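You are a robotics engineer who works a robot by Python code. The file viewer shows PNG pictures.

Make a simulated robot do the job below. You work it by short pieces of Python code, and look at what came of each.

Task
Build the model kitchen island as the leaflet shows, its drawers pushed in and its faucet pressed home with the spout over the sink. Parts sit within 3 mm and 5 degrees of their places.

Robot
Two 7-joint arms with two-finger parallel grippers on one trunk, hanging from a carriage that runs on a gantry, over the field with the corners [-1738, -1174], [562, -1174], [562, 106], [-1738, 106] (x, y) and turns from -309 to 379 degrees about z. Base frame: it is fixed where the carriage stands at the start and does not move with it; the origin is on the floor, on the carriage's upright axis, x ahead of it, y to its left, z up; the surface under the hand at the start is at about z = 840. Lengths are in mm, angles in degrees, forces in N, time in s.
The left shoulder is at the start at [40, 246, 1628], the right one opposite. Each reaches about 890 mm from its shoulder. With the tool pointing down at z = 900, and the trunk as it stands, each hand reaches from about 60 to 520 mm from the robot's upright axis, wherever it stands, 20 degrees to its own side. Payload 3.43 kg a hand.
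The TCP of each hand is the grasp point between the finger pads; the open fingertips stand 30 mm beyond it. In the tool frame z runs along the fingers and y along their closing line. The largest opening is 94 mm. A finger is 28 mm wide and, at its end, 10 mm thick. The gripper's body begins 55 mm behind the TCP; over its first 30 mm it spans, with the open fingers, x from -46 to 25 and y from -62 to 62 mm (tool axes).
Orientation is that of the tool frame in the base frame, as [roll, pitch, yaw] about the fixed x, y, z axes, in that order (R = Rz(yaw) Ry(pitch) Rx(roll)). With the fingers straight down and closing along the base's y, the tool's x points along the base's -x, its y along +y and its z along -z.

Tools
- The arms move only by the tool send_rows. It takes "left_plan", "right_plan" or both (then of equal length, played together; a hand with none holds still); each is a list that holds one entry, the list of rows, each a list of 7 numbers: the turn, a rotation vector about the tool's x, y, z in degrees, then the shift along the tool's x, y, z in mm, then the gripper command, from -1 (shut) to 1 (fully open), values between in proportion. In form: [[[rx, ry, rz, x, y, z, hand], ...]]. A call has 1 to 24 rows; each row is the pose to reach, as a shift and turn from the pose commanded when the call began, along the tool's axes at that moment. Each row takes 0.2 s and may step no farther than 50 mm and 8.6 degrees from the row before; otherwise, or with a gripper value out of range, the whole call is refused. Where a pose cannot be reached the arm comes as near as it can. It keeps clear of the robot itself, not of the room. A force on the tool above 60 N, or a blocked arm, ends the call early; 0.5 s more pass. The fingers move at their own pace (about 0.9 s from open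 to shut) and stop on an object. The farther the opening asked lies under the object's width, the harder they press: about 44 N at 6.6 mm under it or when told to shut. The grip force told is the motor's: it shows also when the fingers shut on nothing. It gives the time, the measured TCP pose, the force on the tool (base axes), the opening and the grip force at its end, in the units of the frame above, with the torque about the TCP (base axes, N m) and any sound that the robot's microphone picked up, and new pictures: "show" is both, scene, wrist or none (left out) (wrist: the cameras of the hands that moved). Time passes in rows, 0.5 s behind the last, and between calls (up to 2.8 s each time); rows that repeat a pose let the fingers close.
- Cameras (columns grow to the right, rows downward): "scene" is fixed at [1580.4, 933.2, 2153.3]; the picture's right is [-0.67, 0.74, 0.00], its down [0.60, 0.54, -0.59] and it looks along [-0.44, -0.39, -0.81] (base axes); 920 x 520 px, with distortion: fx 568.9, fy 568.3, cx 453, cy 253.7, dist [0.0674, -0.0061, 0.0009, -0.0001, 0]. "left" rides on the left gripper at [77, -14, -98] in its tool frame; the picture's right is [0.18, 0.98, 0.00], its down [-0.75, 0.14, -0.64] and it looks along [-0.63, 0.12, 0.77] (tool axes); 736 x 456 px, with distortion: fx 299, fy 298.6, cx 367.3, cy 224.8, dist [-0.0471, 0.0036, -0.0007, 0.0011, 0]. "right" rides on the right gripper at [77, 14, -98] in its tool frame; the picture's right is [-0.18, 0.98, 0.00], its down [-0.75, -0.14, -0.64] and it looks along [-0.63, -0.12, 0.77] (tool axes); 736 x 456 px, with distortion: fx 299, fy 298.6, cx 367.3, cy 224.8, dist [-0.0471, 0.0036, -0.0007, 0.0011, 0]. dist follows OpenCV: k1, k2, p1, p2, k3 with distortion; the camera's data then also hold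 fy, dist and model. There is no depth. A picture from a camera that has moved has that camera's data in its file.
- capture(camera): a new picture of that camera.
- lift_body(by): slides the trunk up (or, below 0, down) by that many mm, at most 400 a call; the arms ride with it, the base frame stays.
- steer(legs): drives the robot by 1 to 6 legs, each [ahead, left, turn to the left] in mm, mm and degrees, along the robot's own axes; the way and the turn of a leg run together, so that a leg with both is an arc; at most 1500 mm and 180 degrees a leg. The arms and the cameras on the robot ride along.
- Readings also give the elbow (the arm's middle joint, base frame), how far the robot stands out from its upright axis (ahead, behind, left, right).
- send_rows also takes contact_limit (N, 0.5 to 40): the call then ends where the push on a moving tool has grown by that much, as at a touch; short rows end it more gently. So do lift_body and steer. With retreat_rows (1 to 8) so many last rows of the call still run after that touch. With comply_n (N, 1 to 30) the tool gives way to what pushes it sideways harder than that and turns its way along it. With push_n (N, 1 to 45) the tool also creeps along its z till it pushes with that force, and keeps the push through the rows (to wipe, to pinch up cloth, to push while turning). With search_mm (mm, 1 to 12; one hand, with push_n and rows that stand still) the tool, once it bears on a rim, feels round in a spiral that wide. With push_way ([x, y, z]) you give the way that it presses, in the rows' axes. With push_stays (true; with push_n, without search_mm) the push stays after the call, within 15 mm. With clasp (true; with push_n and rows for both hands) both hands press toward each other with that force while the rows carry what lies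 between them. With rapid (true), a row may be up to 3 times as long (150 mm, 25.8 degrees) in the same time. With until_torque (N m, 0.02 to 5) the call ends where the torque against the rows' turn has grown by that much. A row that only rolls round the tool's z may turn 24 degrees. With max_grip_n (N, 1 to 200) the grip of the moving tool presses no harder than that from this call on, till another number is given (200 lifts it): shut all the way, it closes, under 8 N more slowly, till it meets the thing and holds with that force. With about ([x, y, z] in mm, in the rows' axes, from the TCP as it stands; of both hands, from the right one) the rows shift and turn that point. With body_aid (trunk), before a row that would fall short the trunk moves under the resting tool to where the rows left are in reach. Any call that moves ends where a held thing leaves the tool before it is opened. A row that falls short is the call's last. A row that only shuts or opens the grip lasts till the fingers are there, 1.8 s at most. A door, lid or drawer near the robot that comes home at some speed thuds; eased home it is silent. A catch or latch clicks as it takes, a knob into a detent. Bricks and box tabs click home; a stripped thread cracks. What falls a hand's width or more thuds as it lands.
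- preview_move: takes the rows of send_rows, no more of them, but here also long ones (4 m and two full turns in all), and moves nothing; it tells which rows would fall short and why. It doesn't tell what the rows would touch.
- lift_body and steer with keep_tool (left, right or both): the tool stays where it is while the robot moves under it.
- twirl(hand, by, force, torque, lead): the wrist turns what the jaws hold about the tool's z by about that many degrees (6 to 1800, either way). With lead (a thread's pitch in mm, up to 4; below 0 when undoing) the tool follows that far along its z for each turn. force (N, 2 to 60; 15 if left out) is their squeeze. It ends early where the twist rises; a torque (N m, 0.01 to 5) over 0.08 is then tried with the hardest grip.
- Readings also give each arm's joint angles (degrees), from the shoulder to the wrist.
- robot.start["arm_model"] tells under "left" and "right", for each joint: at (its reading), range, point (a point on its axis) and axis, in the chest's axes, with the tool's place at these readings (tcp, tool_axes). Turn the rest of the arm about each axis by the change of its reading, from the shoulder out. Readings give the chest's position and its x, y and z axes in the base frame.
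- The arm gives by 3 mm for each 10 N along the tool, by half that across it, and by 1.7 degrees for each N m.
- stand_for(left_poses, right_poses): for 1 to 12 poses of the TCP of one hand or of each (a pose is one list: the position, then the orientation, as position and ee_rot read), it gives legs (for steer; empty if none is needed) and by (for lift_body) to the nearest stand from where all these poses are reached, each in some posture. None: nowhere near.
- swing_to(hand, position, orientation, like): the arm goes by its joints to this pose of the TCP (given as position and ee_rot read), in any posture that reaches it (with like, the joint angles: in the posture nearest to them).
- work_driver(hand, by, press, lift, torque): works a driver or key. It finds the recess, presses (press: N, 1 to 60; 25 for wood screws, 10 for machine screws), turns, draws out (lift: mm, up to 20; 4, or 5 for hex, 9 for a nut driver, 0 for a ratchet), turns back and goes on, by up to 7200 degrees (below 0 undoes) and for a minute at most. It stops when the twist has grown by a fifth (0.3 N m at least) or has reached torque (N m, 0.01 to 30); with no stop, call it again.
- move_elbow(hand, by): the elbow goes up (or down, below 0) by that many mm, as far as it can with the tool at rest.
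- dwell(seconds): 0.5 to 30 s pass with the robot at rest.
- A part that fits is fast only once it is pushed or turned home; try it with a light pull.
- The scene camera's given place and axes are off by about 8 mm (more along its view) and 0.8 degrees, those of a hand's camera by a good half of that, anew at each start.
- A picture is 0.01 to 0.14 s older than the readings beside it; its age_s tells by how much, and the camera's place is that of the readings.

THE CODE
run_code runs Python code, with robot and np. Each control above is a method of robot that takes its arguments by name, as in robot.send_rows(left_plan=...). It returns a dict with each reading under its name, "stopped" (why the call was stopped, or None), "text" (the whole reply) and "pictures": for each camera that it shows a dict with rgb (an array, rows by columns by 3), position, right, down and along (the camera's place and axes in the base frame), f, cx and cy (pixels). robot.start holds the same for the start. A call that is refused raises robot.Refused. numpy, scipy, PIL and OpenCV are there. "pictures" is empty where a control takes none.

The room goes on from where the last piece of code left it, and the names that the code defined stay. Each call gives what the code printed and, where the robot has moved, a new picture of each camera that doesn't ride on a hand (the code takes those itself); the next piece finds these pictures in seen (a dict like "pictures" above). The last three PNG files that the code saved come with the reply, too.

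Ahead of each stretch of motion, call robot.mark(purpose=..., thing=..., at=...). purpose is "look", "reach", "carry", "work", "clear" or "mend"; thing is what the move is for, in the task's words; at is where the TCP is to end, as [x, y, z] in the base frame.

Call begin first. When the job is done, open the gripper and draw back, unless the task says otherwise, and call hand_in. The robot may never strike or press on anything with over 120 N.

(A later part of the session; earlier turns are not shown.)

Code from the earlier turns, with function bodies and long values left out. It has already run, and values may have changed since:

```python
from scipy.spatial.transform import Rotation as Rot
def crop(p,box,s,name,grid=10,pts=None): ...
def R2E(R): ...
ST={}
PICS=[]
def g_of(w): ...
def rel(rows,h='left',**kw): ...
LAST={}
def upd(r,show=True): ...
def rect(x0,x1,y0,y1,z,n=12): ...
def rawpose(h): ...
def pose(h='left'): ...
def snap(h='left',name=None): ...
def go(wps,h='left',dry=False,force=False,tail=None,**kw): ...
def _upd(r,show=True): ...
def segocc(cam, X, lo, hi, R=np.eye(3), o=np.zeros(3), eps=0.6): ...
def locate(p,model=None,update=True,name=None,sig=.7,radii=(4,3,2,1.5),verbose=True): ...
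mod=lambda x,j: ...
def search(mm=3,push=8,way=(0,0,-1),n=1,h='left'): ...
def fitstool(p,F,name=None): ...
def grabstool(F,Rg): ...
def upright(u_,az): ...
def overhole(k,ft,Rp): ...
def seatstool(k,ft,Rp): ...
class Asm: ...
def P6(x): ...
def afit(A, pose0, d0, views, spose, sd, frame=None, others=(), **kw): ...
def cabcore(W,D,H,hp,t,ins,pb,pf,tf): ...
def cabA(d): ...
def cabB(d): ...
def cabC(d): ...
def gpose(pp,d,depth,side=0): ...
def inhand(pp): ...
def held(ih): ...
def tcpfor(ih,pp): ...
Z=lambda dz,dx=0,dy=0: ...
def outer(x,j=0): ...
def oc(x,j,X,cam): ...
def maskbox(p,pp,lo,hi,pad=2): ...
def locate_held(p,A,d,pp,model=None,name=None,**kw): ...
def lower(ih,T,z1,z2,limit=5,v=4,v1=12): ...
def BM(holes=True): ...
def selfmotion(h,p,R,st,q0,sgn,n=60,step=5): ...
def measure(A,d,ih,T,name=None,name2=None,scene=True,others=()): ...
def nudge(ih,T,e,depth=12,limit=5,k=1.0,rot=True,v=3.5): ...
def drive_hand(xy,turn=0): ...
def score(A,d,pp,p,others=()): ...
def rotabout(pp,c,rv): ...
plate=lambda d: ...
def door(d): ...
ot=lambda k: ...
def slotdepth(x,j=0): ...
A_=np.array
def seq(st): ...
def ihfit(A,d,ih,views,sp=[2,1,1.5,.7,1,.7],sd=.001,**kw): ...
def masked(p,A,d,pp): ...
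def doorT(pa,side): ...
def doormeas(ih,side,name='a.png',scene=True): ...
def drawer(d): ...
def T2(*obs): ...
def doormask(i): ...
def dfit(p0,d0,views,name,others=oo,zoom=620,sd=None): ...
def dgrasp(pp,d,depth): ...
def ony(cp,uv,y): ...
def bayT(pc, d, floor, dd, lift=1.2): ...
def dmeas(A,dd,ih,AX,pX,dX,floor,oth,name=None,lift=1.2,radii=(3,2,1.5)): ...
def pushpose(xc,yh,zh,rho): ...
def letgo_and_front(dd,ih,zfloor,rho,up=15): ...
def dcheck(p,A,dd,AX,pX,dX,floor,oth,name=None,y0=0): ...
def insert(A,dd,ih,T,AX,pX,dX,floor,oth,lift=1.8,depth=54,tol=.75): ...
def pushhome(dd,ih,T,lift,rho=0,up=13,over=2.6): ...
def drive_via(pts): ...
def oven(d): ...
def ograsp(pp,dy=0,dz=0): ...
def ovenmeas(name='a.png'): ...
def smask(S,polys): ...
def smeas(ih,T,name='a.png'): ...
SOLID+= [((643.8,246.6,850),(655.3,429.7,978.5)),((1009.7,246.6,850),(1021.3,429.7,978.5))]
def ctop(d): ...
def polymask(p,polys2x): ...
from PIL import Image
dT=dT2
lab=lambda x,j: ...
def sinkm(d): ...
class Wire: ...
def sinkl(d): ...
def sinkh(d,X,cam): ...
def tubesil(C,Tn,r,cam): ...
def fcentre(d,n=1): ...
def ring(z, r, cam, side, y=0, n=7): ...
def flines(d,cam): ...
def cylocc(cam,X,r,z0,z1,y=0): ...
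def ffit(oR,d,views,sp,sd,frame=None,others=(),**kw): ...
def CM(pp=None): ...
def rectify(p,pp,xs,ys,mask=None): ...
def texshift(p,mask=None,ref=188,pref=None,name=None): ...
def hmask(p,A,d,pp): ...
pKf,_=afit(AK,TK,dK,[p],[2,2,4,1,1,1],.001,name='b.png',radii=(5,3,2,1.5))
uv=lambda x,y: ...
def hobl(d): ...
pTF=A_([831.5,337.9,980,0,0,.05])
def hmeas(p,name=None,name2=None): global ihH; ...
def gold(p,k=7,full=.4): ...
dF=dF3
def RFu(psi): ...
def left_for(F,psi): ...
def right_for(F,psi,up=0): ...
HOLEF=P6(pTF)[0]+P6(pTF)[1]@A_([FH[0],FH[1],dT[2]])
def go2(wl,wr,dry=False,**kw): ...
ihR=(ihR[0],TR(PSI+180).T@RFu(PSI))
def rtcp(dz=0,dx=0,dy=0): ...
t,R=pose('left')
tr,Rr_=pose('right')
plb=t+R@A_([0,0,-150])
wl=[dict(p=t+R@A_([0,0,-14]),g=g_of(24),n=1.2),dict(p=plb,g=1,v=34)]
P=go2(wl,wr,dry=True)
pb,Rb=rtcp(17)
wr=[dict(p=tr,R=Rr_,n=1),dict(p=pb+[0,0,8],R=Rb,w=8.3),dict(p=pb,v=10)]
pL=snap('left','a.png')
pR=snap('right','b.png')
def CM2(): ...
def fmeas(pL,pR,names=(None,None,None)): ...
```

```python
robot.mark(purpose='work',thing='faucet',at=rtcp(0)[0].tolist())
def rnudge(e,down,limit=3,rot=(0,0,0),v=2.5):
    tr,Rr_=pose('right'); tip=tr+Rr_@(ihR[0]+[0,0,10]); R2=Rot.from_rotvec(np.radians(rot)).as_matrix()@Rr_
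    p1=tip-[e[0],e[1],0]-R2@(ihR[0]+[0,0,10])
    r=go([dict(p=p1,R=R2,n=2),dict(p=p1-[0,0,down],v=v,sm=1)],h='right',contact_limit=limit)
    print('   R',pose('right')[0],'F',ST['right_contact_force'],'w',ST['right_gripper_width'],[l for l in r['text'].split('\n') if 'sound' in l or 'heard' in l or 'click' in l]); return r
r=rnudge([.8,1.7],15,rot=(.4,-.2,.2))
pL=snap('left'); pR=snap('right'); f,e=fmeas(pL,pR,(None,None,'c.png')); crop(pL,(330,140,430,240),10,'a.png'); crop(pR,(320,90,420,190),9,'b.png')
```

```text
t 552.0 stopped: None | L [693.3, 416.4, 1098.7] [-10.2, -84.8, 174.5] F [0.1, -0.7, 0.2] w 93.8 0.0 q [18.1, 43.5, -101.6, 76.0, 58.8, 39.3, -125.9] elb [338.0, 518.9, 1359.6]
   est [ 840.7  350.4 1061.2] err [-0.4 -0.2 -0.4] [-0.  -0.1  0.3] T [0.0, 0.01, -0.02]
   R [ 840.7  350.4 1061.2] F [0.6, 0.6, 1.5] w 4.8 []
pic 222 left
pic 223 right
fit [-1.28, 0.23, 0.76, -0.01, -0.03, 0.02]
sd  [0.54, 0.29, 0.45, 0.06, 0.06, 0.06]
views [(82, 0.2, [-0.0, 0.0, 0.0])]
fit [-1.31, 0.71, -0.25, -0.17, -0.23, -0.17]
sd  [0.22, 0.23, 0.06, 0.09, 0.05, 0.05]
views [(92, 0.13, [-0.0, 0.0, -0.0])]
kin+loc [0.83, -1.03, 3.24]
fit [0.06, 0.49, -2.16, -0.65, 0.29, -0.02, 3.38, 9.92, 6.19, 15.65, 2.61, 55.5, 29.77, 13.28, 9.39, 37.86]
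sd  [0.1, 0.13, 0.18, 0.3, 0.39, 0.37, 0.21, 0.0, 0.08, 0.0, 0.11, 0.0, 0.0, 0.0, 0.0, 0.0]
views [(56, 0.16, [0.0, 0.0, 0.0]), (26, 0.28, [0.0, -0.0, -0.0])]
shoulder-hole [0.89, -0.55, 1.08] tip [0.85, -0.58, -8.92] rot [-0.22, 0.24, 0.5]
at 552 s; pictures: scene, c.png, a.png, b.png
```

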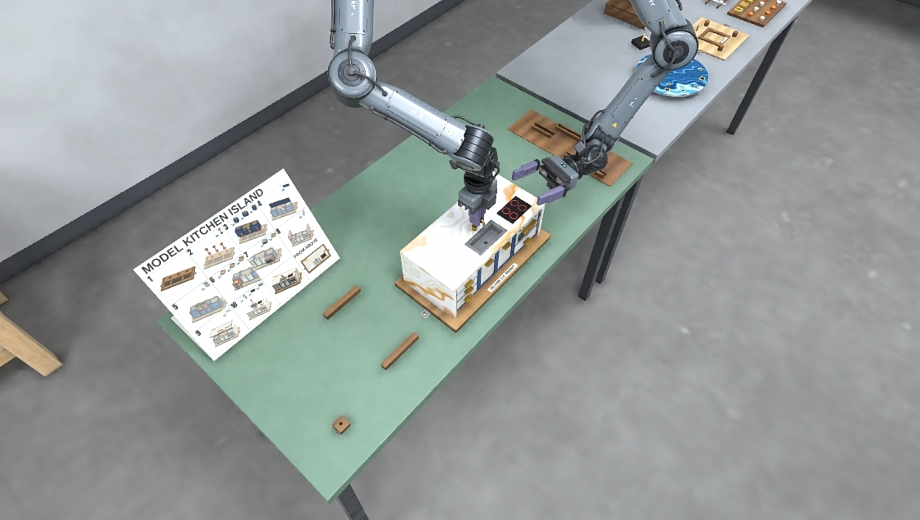

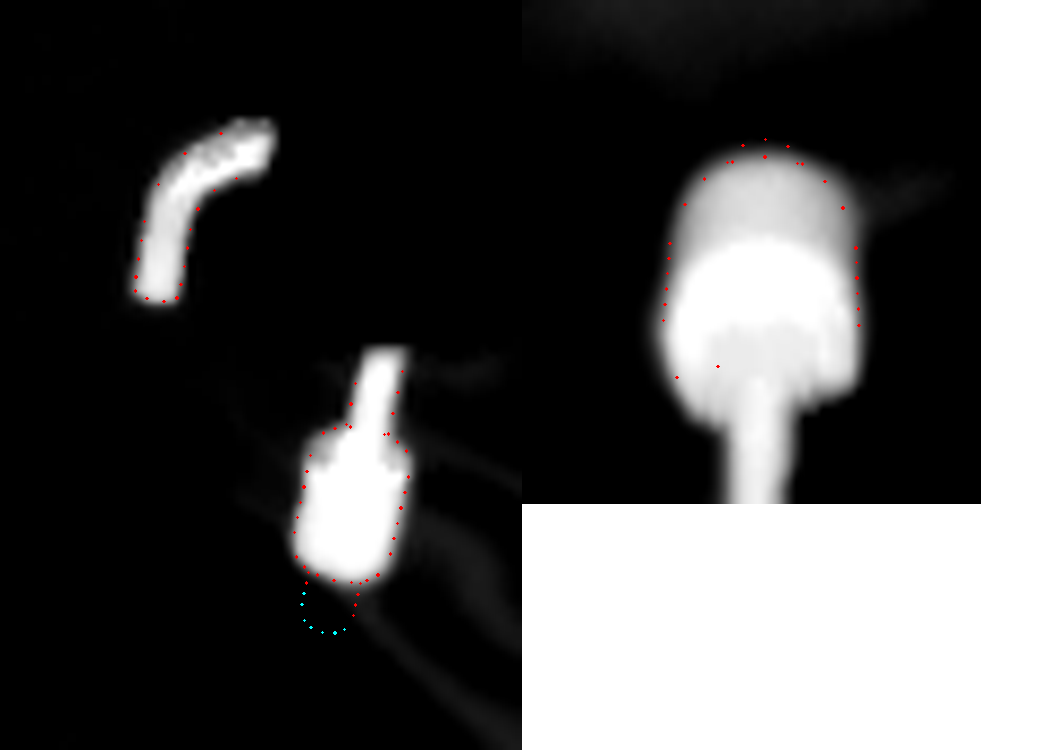

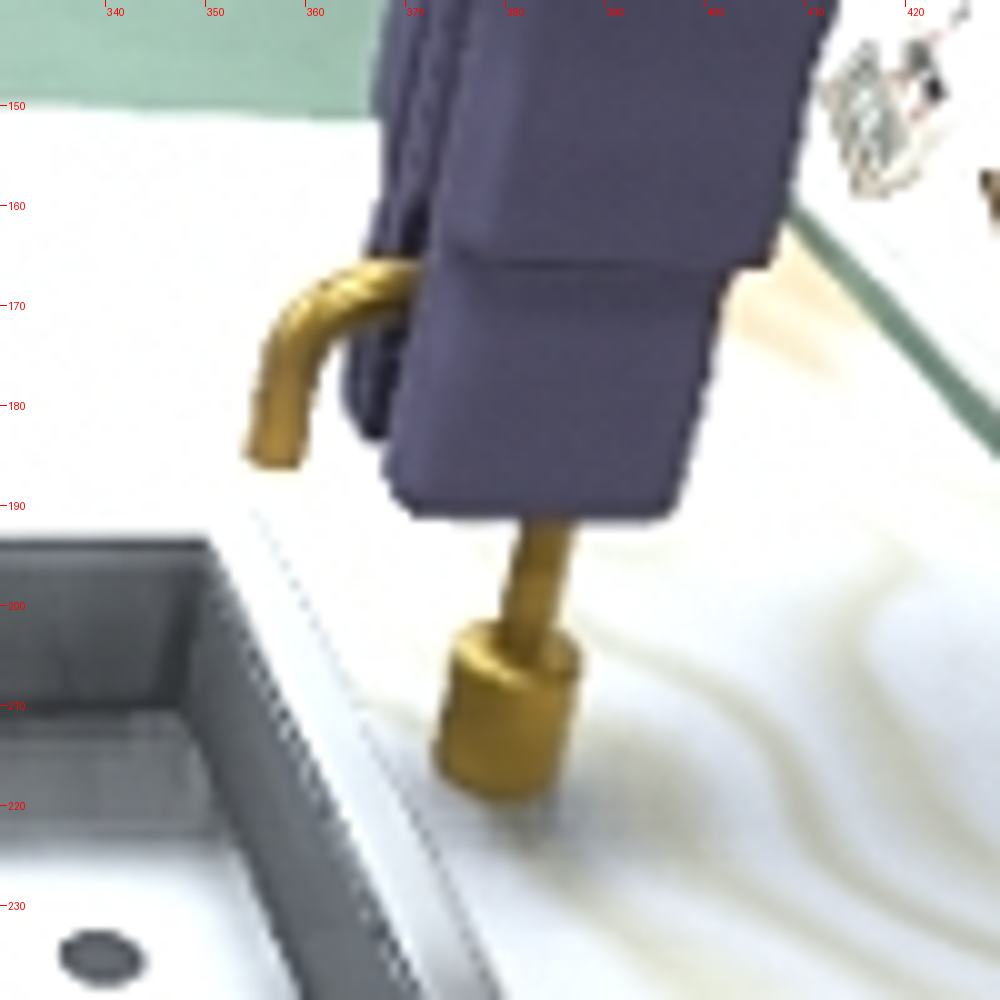

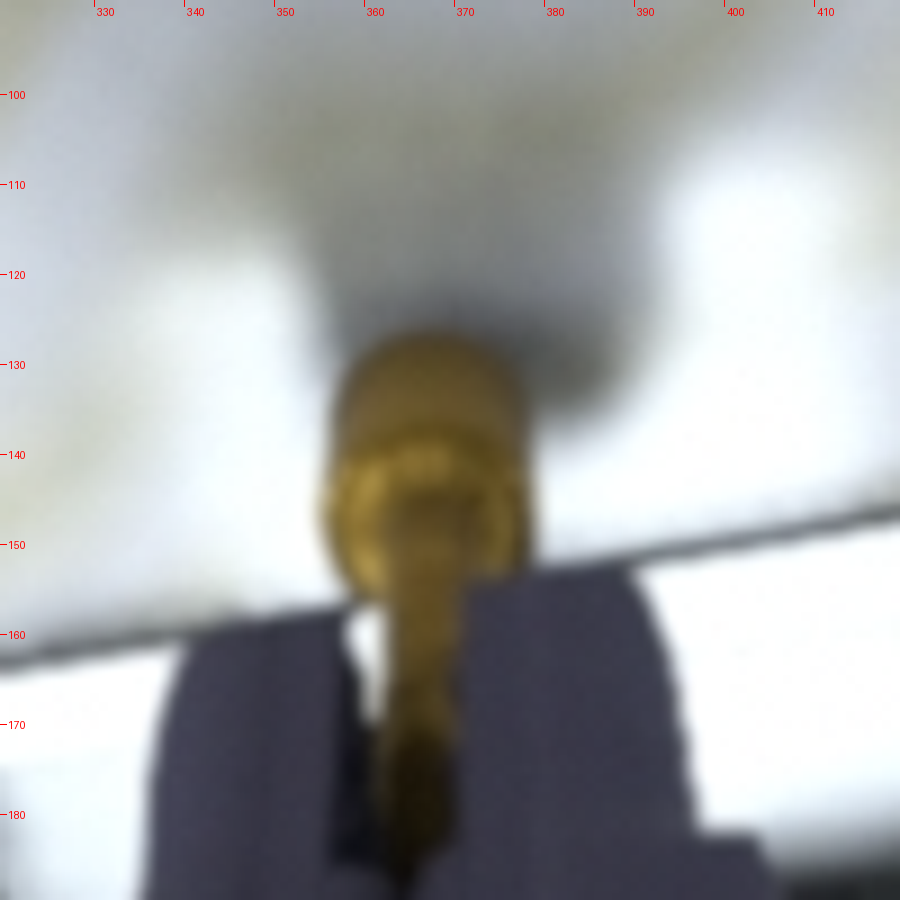

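```python
z0=ST['right_position'][2]
r=robot.send_rows(right_plan=[[[0,0,0,0,0,0,-1]]*8],push_n=22); upd(r)
print([l for l in r['text'].split('\n') if not l.startswith(('left_','trunk','robot x','stands','chest'))])
pL=snap('left'); pR=snap('right'); f,e=fmeas(pL,pR); crop(pL,(330,140,430,240),10,'a.png'); crop(pR,(320,90,420,190),9,'b.png')
```

```text
t 553.7 stopped: None | L [693.1, 416.9, 1098.9] [-10.1, -84.7, 174.5] F [-0.6, -0.4, 0.2] w 93.8 0.0 q [18.1, 43.5, -101.5, 75.9, 58.8, 39.4, -125.9] elb [338.0, 518.9, 1359.6]
    left_mean force : [0.02, 0.18, 0.06]
    heard : snap
['clock: 553.7', 'right_position: [840.3, 350.1, 1059.9]', 'right_ee_rot: [-179.8, 0.3, -89.6]', 'right_contact_force: [-1.3, -6.1, 22.7]', 'right_mean force: [-1.08, -5.83, 19.94]', 'right_ft_torque: [-0.31, 0.06, -0.01]', 'right_gripper_width: 4.8', 'right_grip_force: 43.7', 'right_joint angles: [54.9, 8.8, -95.8, 75.9, -69.2, -30.9, 104.3]', 'right_elbow: [970.3, 114.0, 1421.8]', "right joints allow a turn about the tool's z of: [230.0, -310.0]", 'heard: snap']
pic 224 left
pic 225 right
fit [-3.47, 1.52, 0.56, -0.02, -0.4, -0.0]
sd  [0.52, 0.28, 0.62, 0.06, 0.09, 0.06]
views [(96, 0.34, [-0.0, 0.0, 0.0])]
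fit [-0.46, -0.18, -0.94, 0.02, 0.18, -0.02]
sd  [0.17, 0.11, 0.06, 0.05, 0.04, 0.04]
views [(101, 0.14, [-0.0, -0.0, -0.0])]
kin+loc [-0.36, -0.72, 1.83]
fit [0.19, 0.82, 0.0, -0.51, 0.19, 0.02, 3.85, 9.92, 6.13, 15.65, 2.51, 55.5, 29.77, 13.28, 9.39, 37.86]
sd  [0.1, 0.13, 0.19, 0.28, 0.35, 0.37, 0.21, 0.0, 0.08, 0.0, 0.11, 0.0, 0.0, 0.0, 0.0, 0.0]
views [(54, 0.16, [0.0, 0.0, 0.0]), (20, 0.18, [-0.0, -0.0, -0.0])]
shoulder-hole [-0.17, 0.1, 1.83] tip [-0.14, 0.05, -8.17] rot [-0.3, -0.18, 0.51]
at 554 s; pictures: scene, a.png, b.png
```

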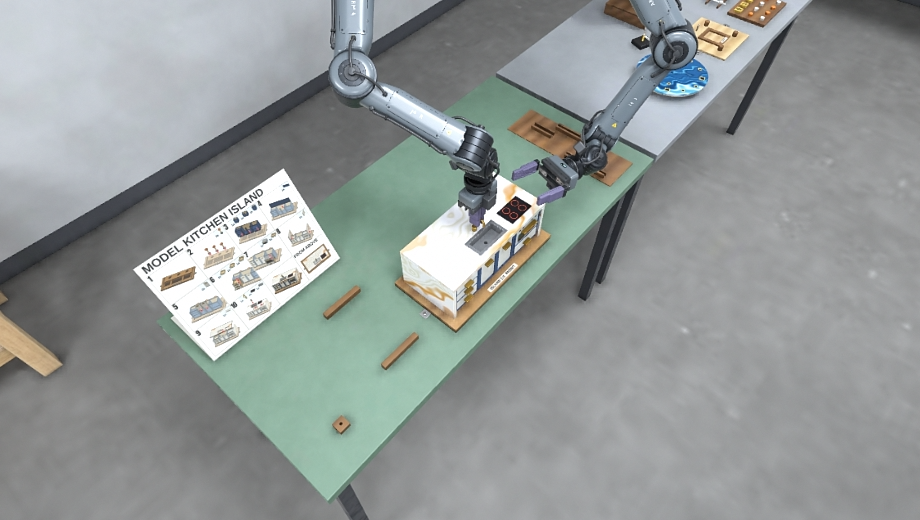

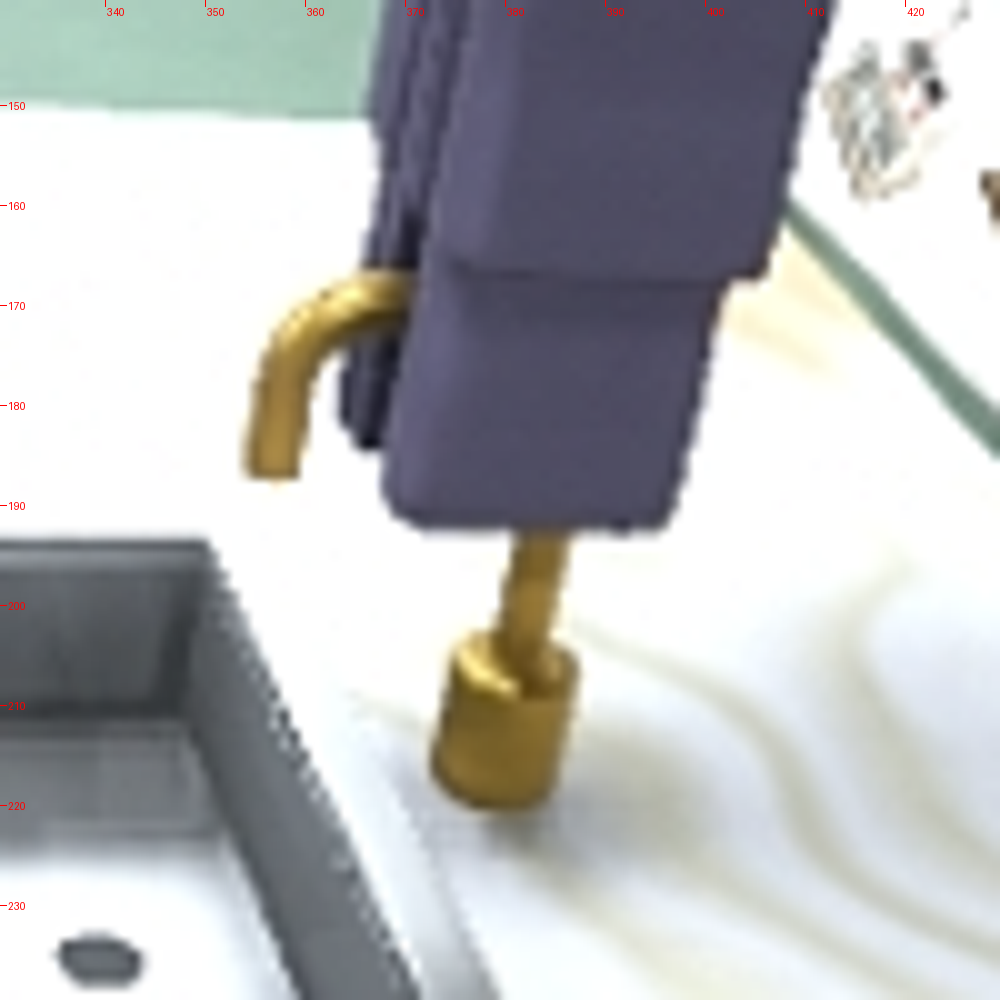

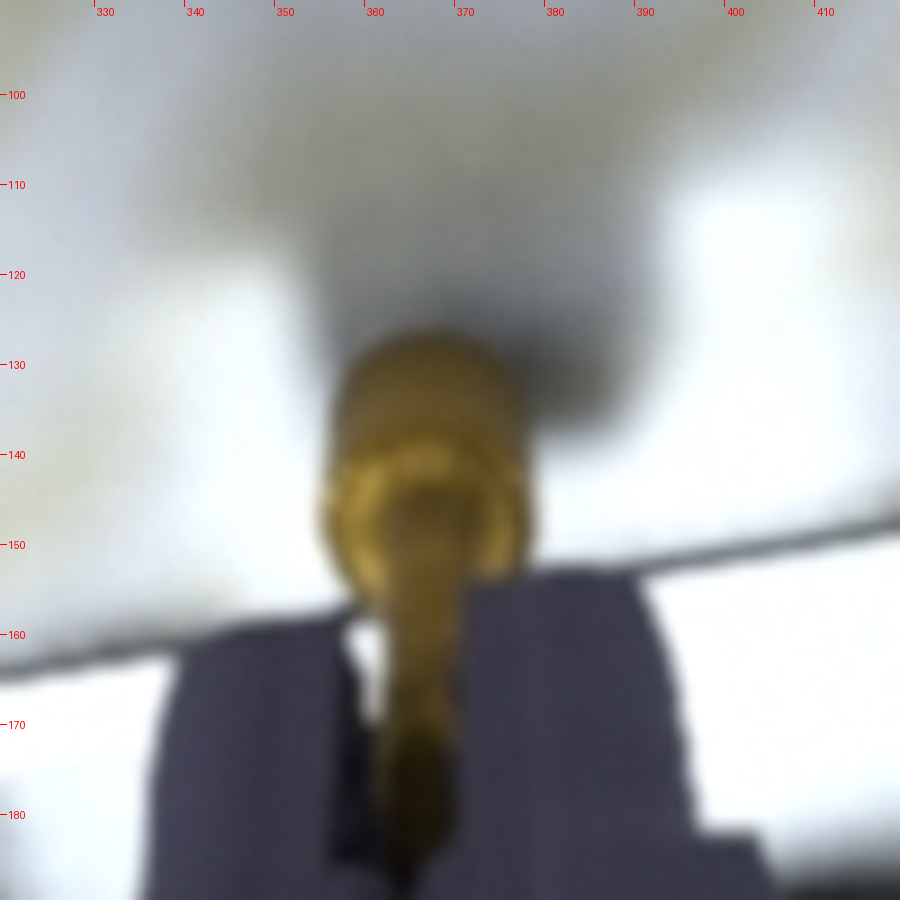

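```python
def rshow():
    print('   R',ST['right_position'],ST['right_ee_rot'],'F',ST['right_contact_force'],'mean',ST['right_mean force'],'T',ST['right_ft_torque'],'w',ST['right_gripper_width'],[l for l in LAST['r']['text'].split('\n') if 'heard' in l])
rel([[0,0,0,0,0,-1.5,-1],[0,0,0,0,0,-3,-1],[0,0,0,0,0,-4.5,-1]],h='right',contact_limit=30); rshow()
```

```text
t 554.5 stopped: None | L [692.7, 417.0, 1099.1] [-10.1, -84.7, 174.4] F [-0.1, -0.1, 1.0] w 93.8 0.0 q [18.1, 43.6, -101.6, 76.1, 58.7, 39.3, -126.0] elb [337.5, 517.5, 1362.2]
   T [-0.05, 0.02, 0.03]
   R [840.3, 350.1, 1059.9] [-179.8, 0.3, -89.6] F [-1.0, -2.4, 6.5] mean [-1.08, -5.83, 19.94] T [-0.05, 0.02, 0.03] w 4.8 []
at 555 s; pictures: scene
```

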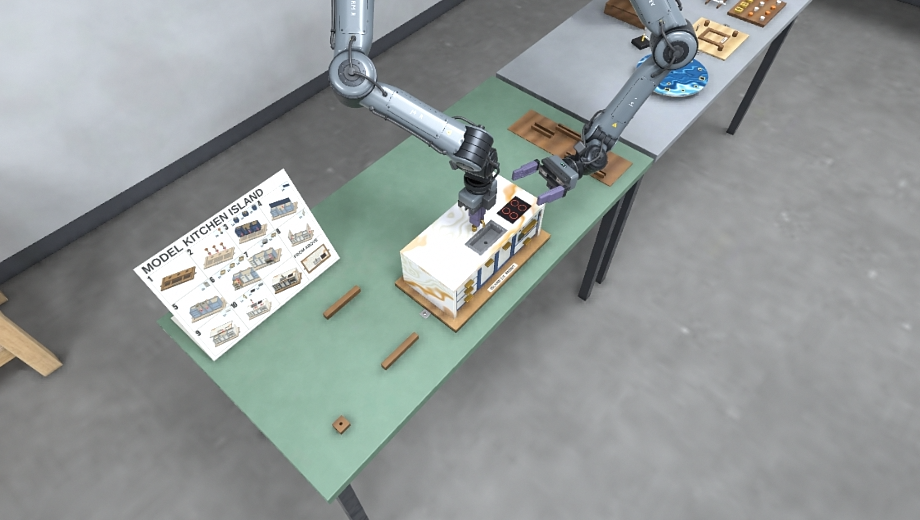

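```python
rel([[0,0,0,0,0,-1.4,-1],[0,0,0,0,0,-2.7,-1],[0,0,0,0,0,-2.7,-1]],h='right'); rshow()
pL2=snap('left'); W=Image.new('RGB',(1600,800)); 
for k,q in enumerate((PICS[224],pL2)): W.paste(Image.fromarray(q['rgb']).crop((340,160,410,230)).resize((800,800),Image.BICUBIC),(800*k,0))
W.save('a.png')
```

```text
t 555.2 stopped: None | L [692.2, 417.6, 1100.7] [-10.2, -84.7, 174.5] F [0.0, 0.1, -0.1] w 93.8 0.1 q [18.2, 43.6, -101.6, 76.2, 58.7, 39.3, -126.0] elb [336.7, 516.7, 1359.0]
   T [0.12, -0.02, 0.0]
   R [840.5, 349.6, 1060.0] [-179.7, 0.5, -89.6] F [1.1, 1.1, -0.6] mean [-1.08, -5.83, 19.94] T [0.12, -0.02, 0.0] w 4.8 []
pic 226 left
at 555 s; pictures: scene, a.png
```

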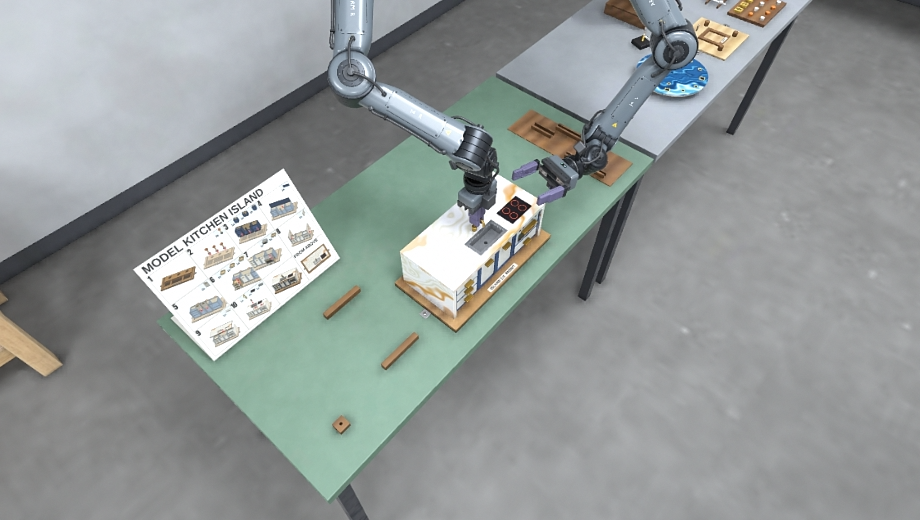

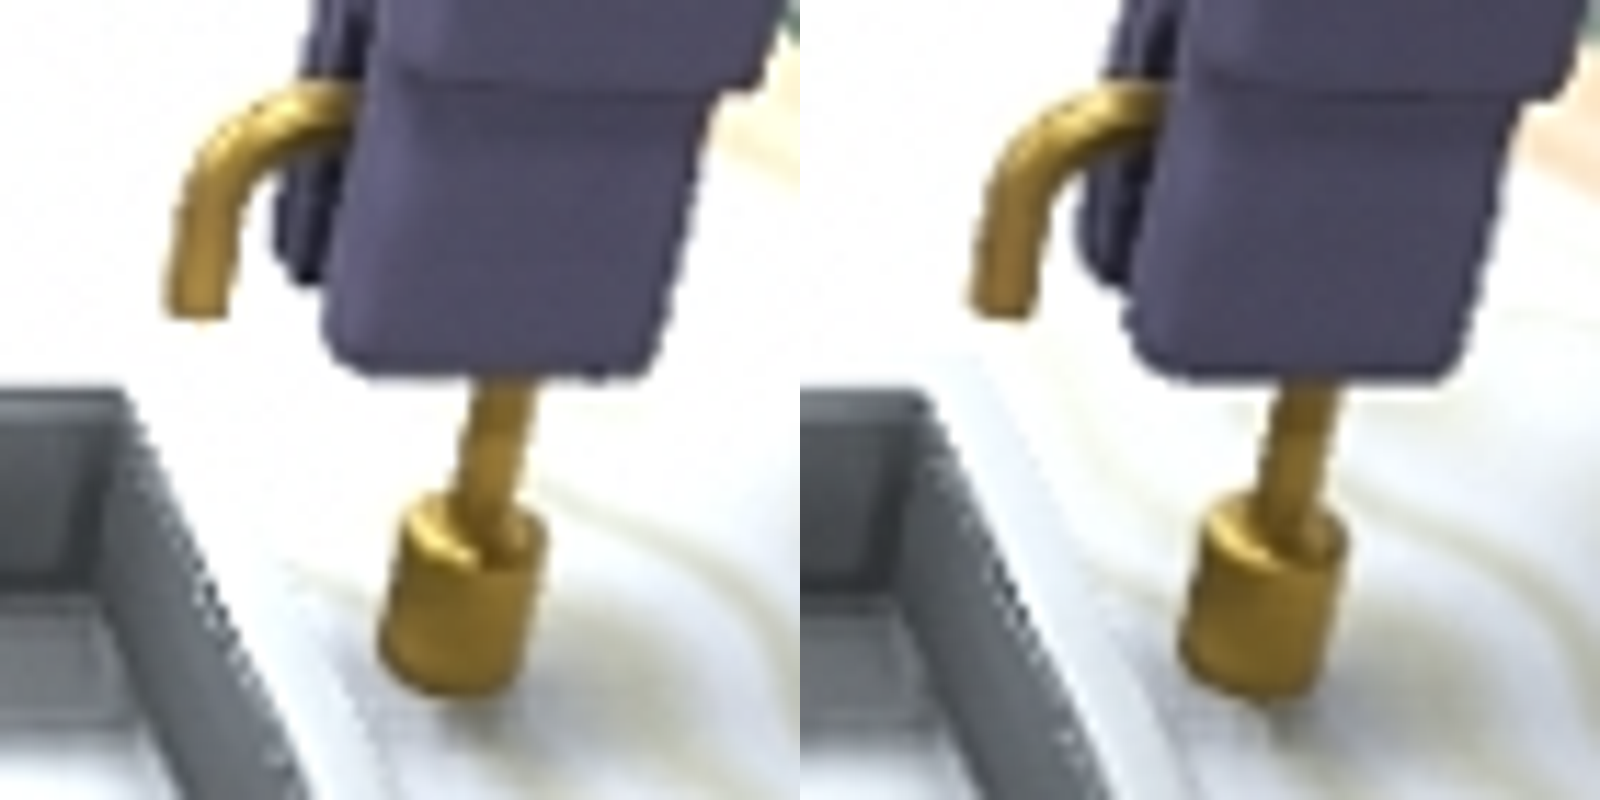

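```python
rel([[0,0,0,-.3,-.2,-1.0,-1]]*3,h='right'); rshow()
pL3=snap('left'); W=Image.new('RGB',(1600,800)); 
for k,q in enumerate((pL2,pL3)): W.paste(Image.fromarray(q['rgb']).crop((340,160,410,230)).resize((800,800),Image.BICUBIC),(800*k,0))
W.save('a.png')
```

```text
t 555.9 stopped: None | L [692.2, 417.4, 1100.6] [-10.1, -84.7, 174.5] F [0.3, 0.0, -0.2] w 93.8 0.0 q [18.1, 43.6, -101.6, 76.1, 58.7, 39.3, -126.0] elb [336.5, 515.2, 1360.3]
    left_mean force : [-0.04, 0.25, 0.48]
   T [0.19, 0.06, -0.02]
   R [839.4, 349.3, 1059.3] [-179.7, 0.5, -89.6] F [3.2, 0.7, 0.2] mean [2.91, 0.4, -0.35] T [0.19, 0.06, -0.02] w 4.8 []
pic 227 left
at 556 s; pictures: scene, a.png
```

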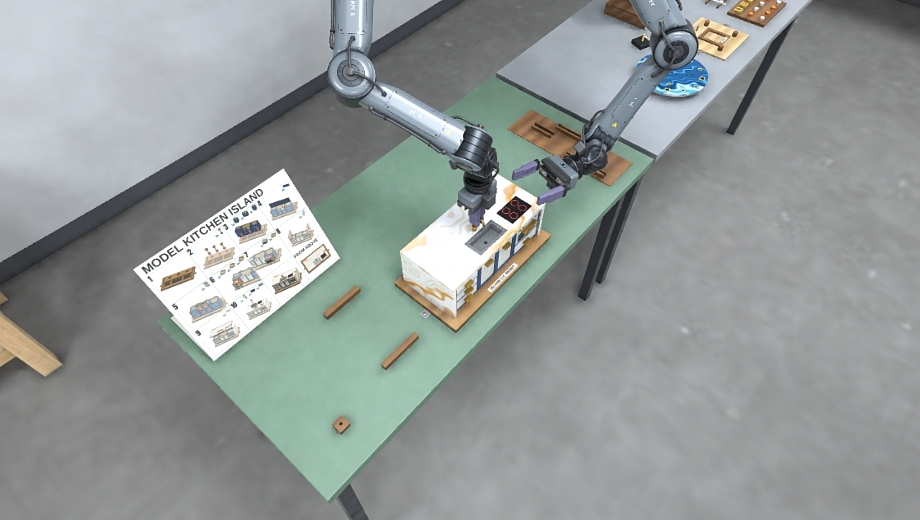

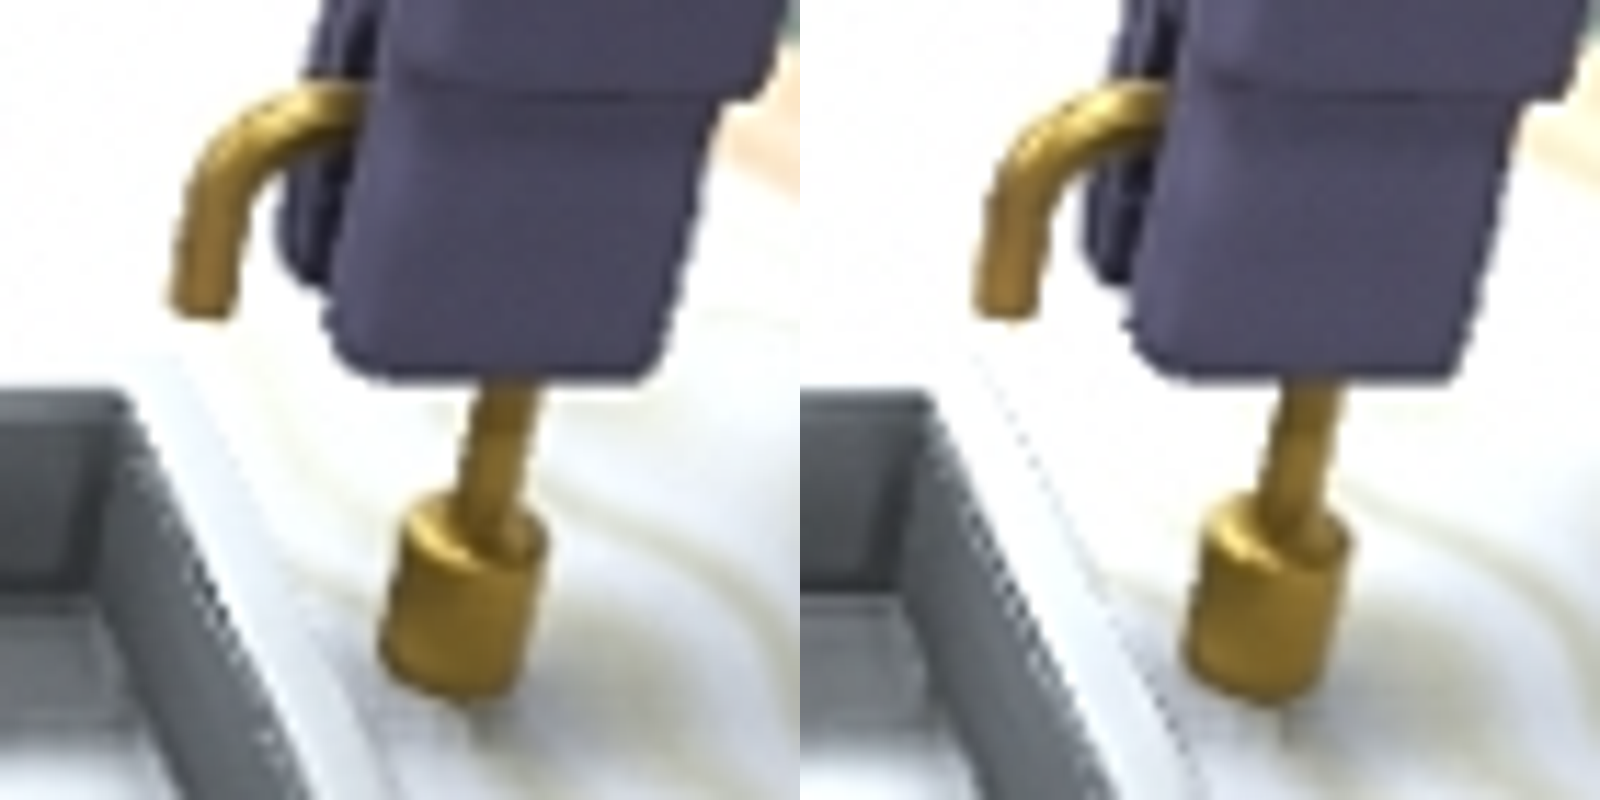

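```python
rel([[0,0,0,-.1,-.7,-.3,-1],[0,0,0,-.1,-.8,-1.0,-1],[0,0,0,-.1,-.9,-1.6,-1],[0,0,0,-.1,-.9,-1.6,-1],[0,0,0,-.1,-.9,-1.6,-1]],h='right',contact_limit=6); rshow()
pL4=snap('left'); W=Image.new('RGB',(1600,800)); 
for k,q in enumerate((pL3,pL4)): W.paste(Image.fromarray(q['rgb']).crop((340,160,410,230)).resize((800,800),Image.BICUBIC),(800*k,0))
W.save('a.png')
```

```text
t 557.1 stopped: None | L [691.7, 417.4, 1100.3] [-10.1, -84.8, 174.4] F [1.0, -0.2, -0.3] w 93.8 0.1 q [18.1, 43.5, -101.6, 76.0, 58.8, 39.3, -125.9] elb [336.5, 515.2, 1360.3]
    left_mean force : [0.29, 0.23, -0.34]
    heard : pop
   T [-0.01, 0.03, -0.01]
   R [839.5, 349.9, 1062.5] [-179.7, 0.4, -89.6] F [-0.1, -0.2, -0.5] mean [0.03, -0.04, 0.33] T [-0.01, 0.03, -0.01] w 4.8 ['heard: pop']
pic 228 left
at 557 s; pictures: scene, a.png
```

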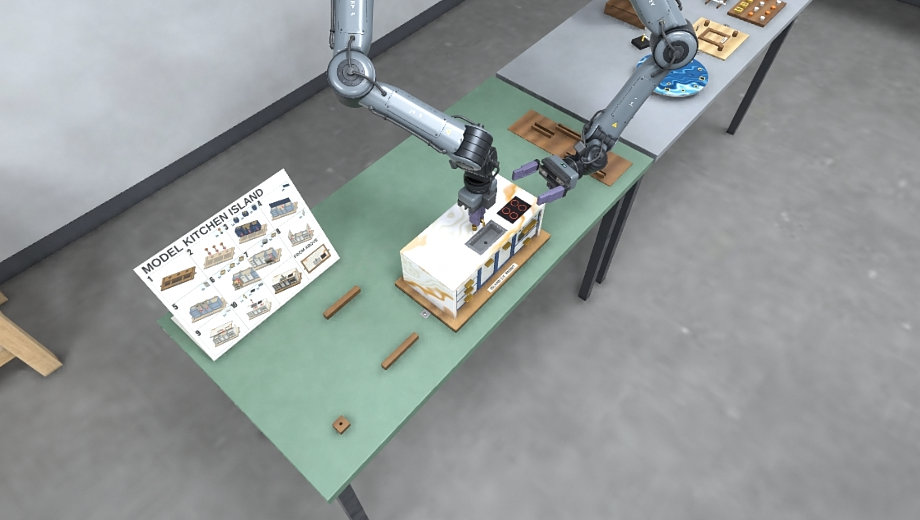

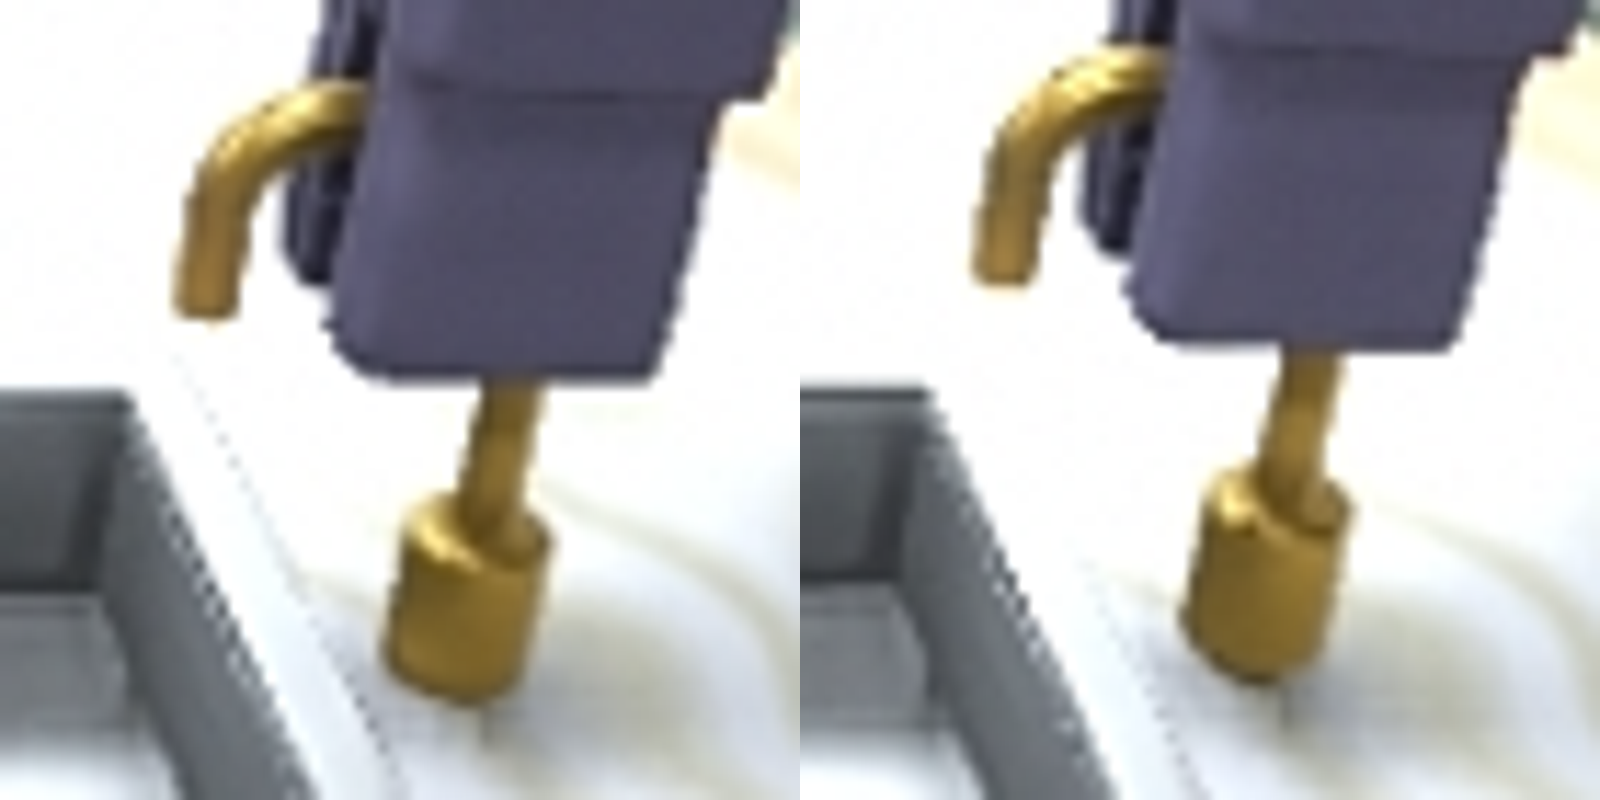

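```python
robot.mark(purpose='mend',thing='faucet',at=rtcp(0)[0].tolist())
rel([[0,0,0,0,0,-3,-1],[0,0,0,0,0,-7.5,-1],[0,0,0,0,0,-10.5,-1]],h='right'); rshow()
pL=snap('left'); pR=snap('right'); f,e=fmeas(pL,pR,(None,None,'c.png')); crop(pL,(330,140,430,240),10,'a.png')
ps=snap('scene'); tr,_=pose('right'); tl,_=pose('left')
oth=[(tr+[-70,-110,-70],tr+[70,60,400]),(tl+[-330,-90,-70],tl+[45,150,200])]
AT2=Wire(lambda d:rect(-d[0]/2,d[0]/2,-d[1]/2,d[1]/2,d[2],30))
for q in (PICS[191],ps): 
    x,_=afit(AT2,pTF,dT[:3],[q],[2,2,.001,.001,.001,.3],.001,radii=(1.5,1.2),others=oth,name='b.png')
```

```text
t 558.0 stopped: None | L [691.8, 417.5, 1100.4] [-10.1, -84.8, 174.5] F [-1.0, -0.7, -0.2] w 93.8 0.0 q [18.1, 43.5, -101.6, 76.0, 58.8, 39.3, -125.9] elb [338.7, 518.2, 1361.9]
   T [0.0, 0.02, -0.03]
   R [839.2, 349.3, 1072.1] [-179.7, 0.5, -89.6] F [0.2, -0.4, 0.3] mean [0.03, -0.04, 0.33] T [0.0, 0.02, -0.03] w 4.8 []
pic 229 left
pic 230 right
fit [-0.96, 0.25, 2.12, -0.01, -0.01, 0.01]
sd  [0.47, 0.25, 0.42, 0.06, 0.05, 0.06]
views [(112, 0.3, [-0.0, 0.0, 0.0])]
fit [0.24, 0.68, -0.73, -0.06, 0.48, -0.01]
sd  [0.16, 0.14, 0.06, 0.07, 0.04, 0.05]
views [(100, 0.11, [0.0, 0.0, -0.0])]
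kin+loc [-1.84, -2.15, 14.47]
fit [0.33, 2.51, -0.8, -0.63, 0.12, -0.08, 3.07, 9.92, 6.28, 15.65, 2.55, 55.5, 29.77, 13.28, 9.39, 37.86]
sd  [0.11, 0.13, 0.17, 0.27, 0.34, 0.38, 0.2, 0.0, 0.09, 0.0, 0.11, 0.0, 0.0, 0.0, 0.0, 0.0]
views [(62, 0.15, [0.0, 0.0, 0.0]), (13, 0.3, [-0.0, -0.0, -0.0])]
shoulder-hole [-1.51, 0.37, 13.67] tip [-1.41, 0.35, 3.67] rot [-0.08, -0.59, 0.3]
pic 231 scene
fit [831.54, 338.62, 980.0, -0.0, -0.0, -0.11, 380.39, 183.79, 11.66]
sd  [0.33, 0.52, 0.0, 0.0, 0.0, 0.22, 0.0, 0.0, 0.0]
views [(47, 0.21, [0.0, 0.0, 0.0])]
fit [831.74, 337.97, 980.0, -0.0, -0.0, 0.01, 380.39, 183.79, 11.66]
sd  [0.26, 0.47, 0.0, 0.0, 0.0, 0.18, 0.0, 0.0, 0.0]
views [(54, 0.12, [0.0, 0.0, 0.0])]
at 558 s; pictures: scene, c.png, a.png, b.png
```

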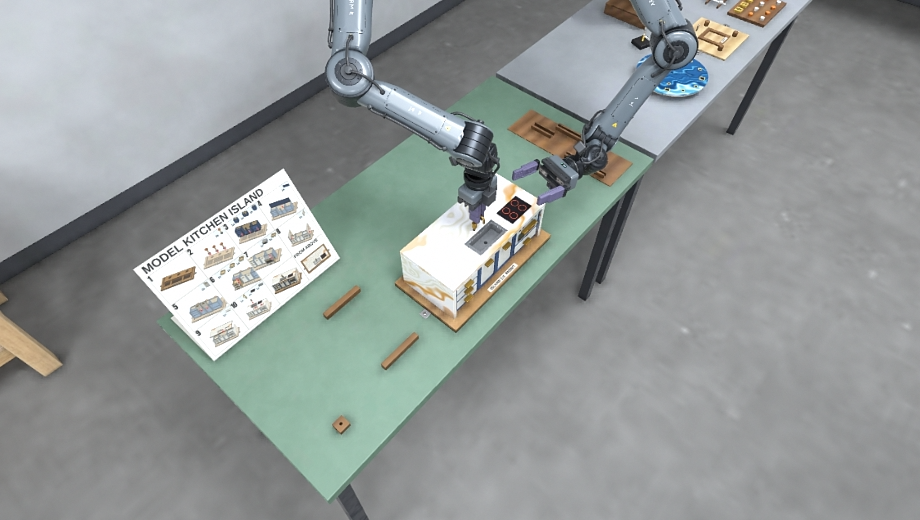

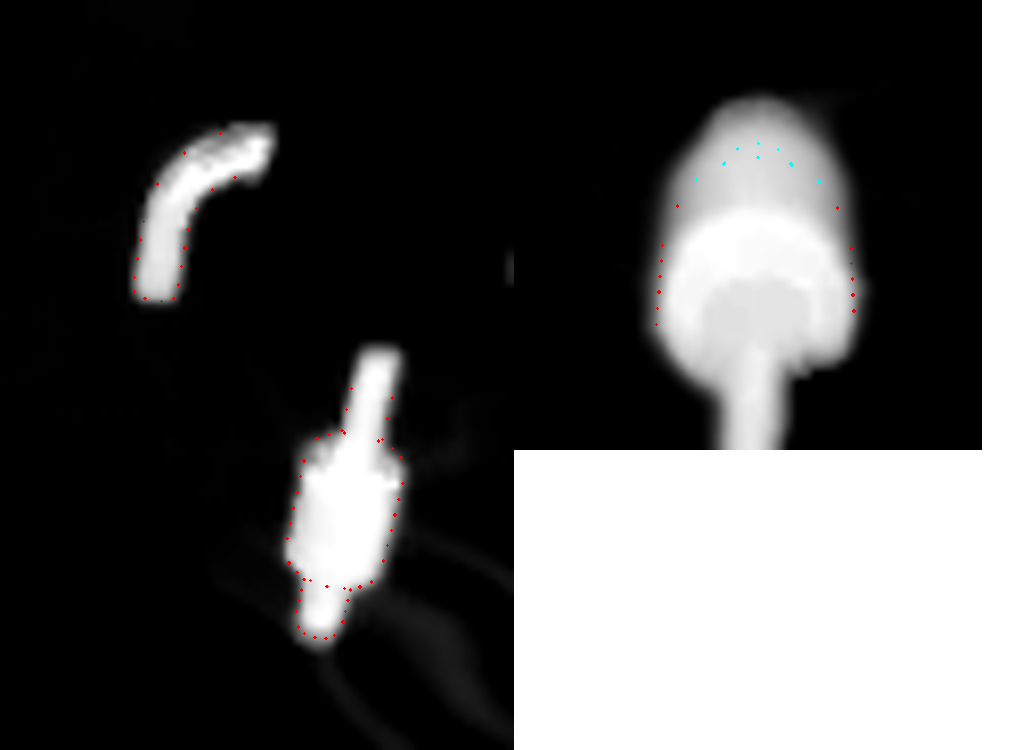

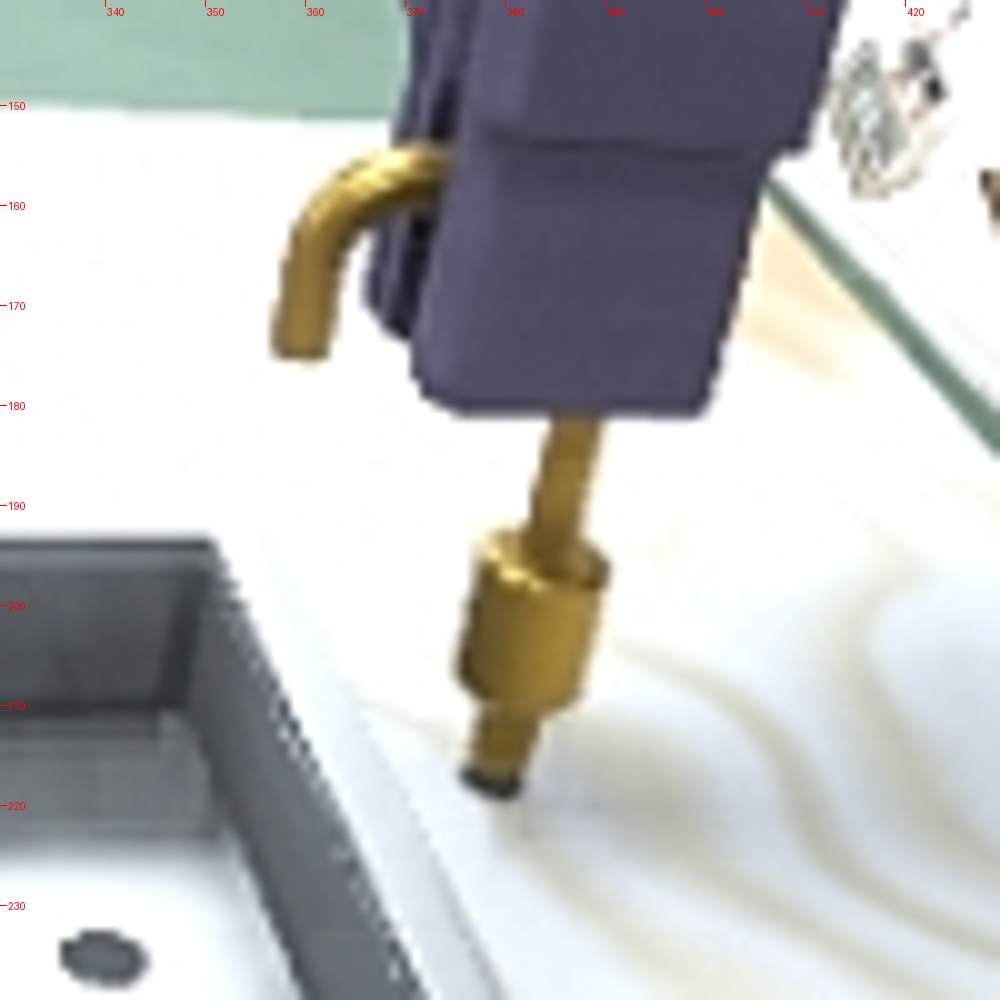

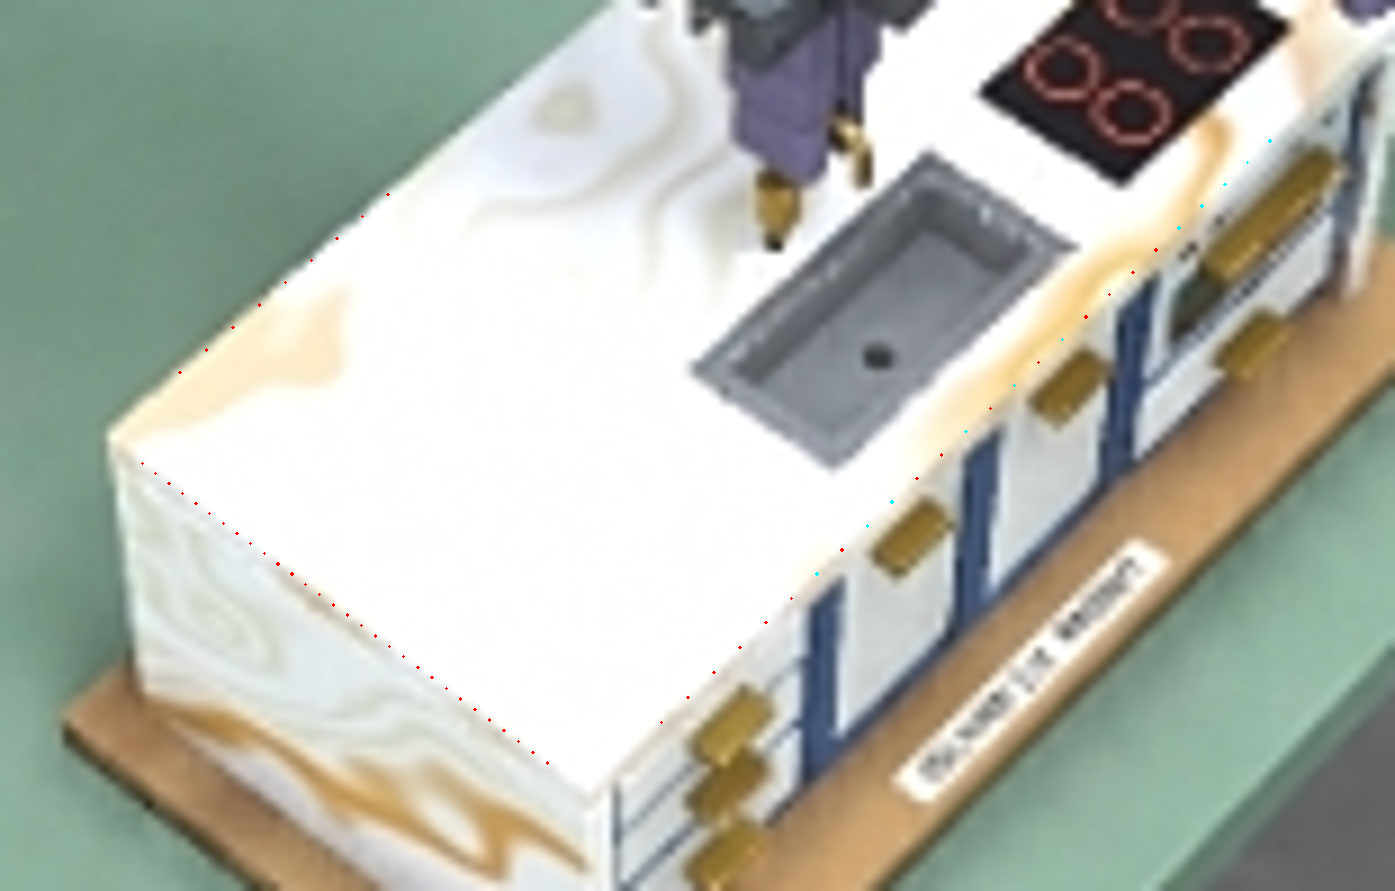

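```python
import inspect
print(pose('right'),pose('left'))
pL=snap('left','a.png'); pR=snap('right','b.png')
crop(pL,(330,140,430,240),8,'c.png')
```

```text
(array([ 838.6,  348.4, 1072.7]), array([[ 0., -1.,  0.],
       [-1., -0.,  0.],
       [-0., -0., -1.]])) (array([ 693. ,  417.2, 1100. ]), array([[-0.1, -0.3,  1. ],
       [ 0. , -1. , -0.3],
       [ 1. , -0. ,  0.1]]))
pic 232 left
pic 233 right
at 558 s; pictures: a.png, b.png, c.png
```

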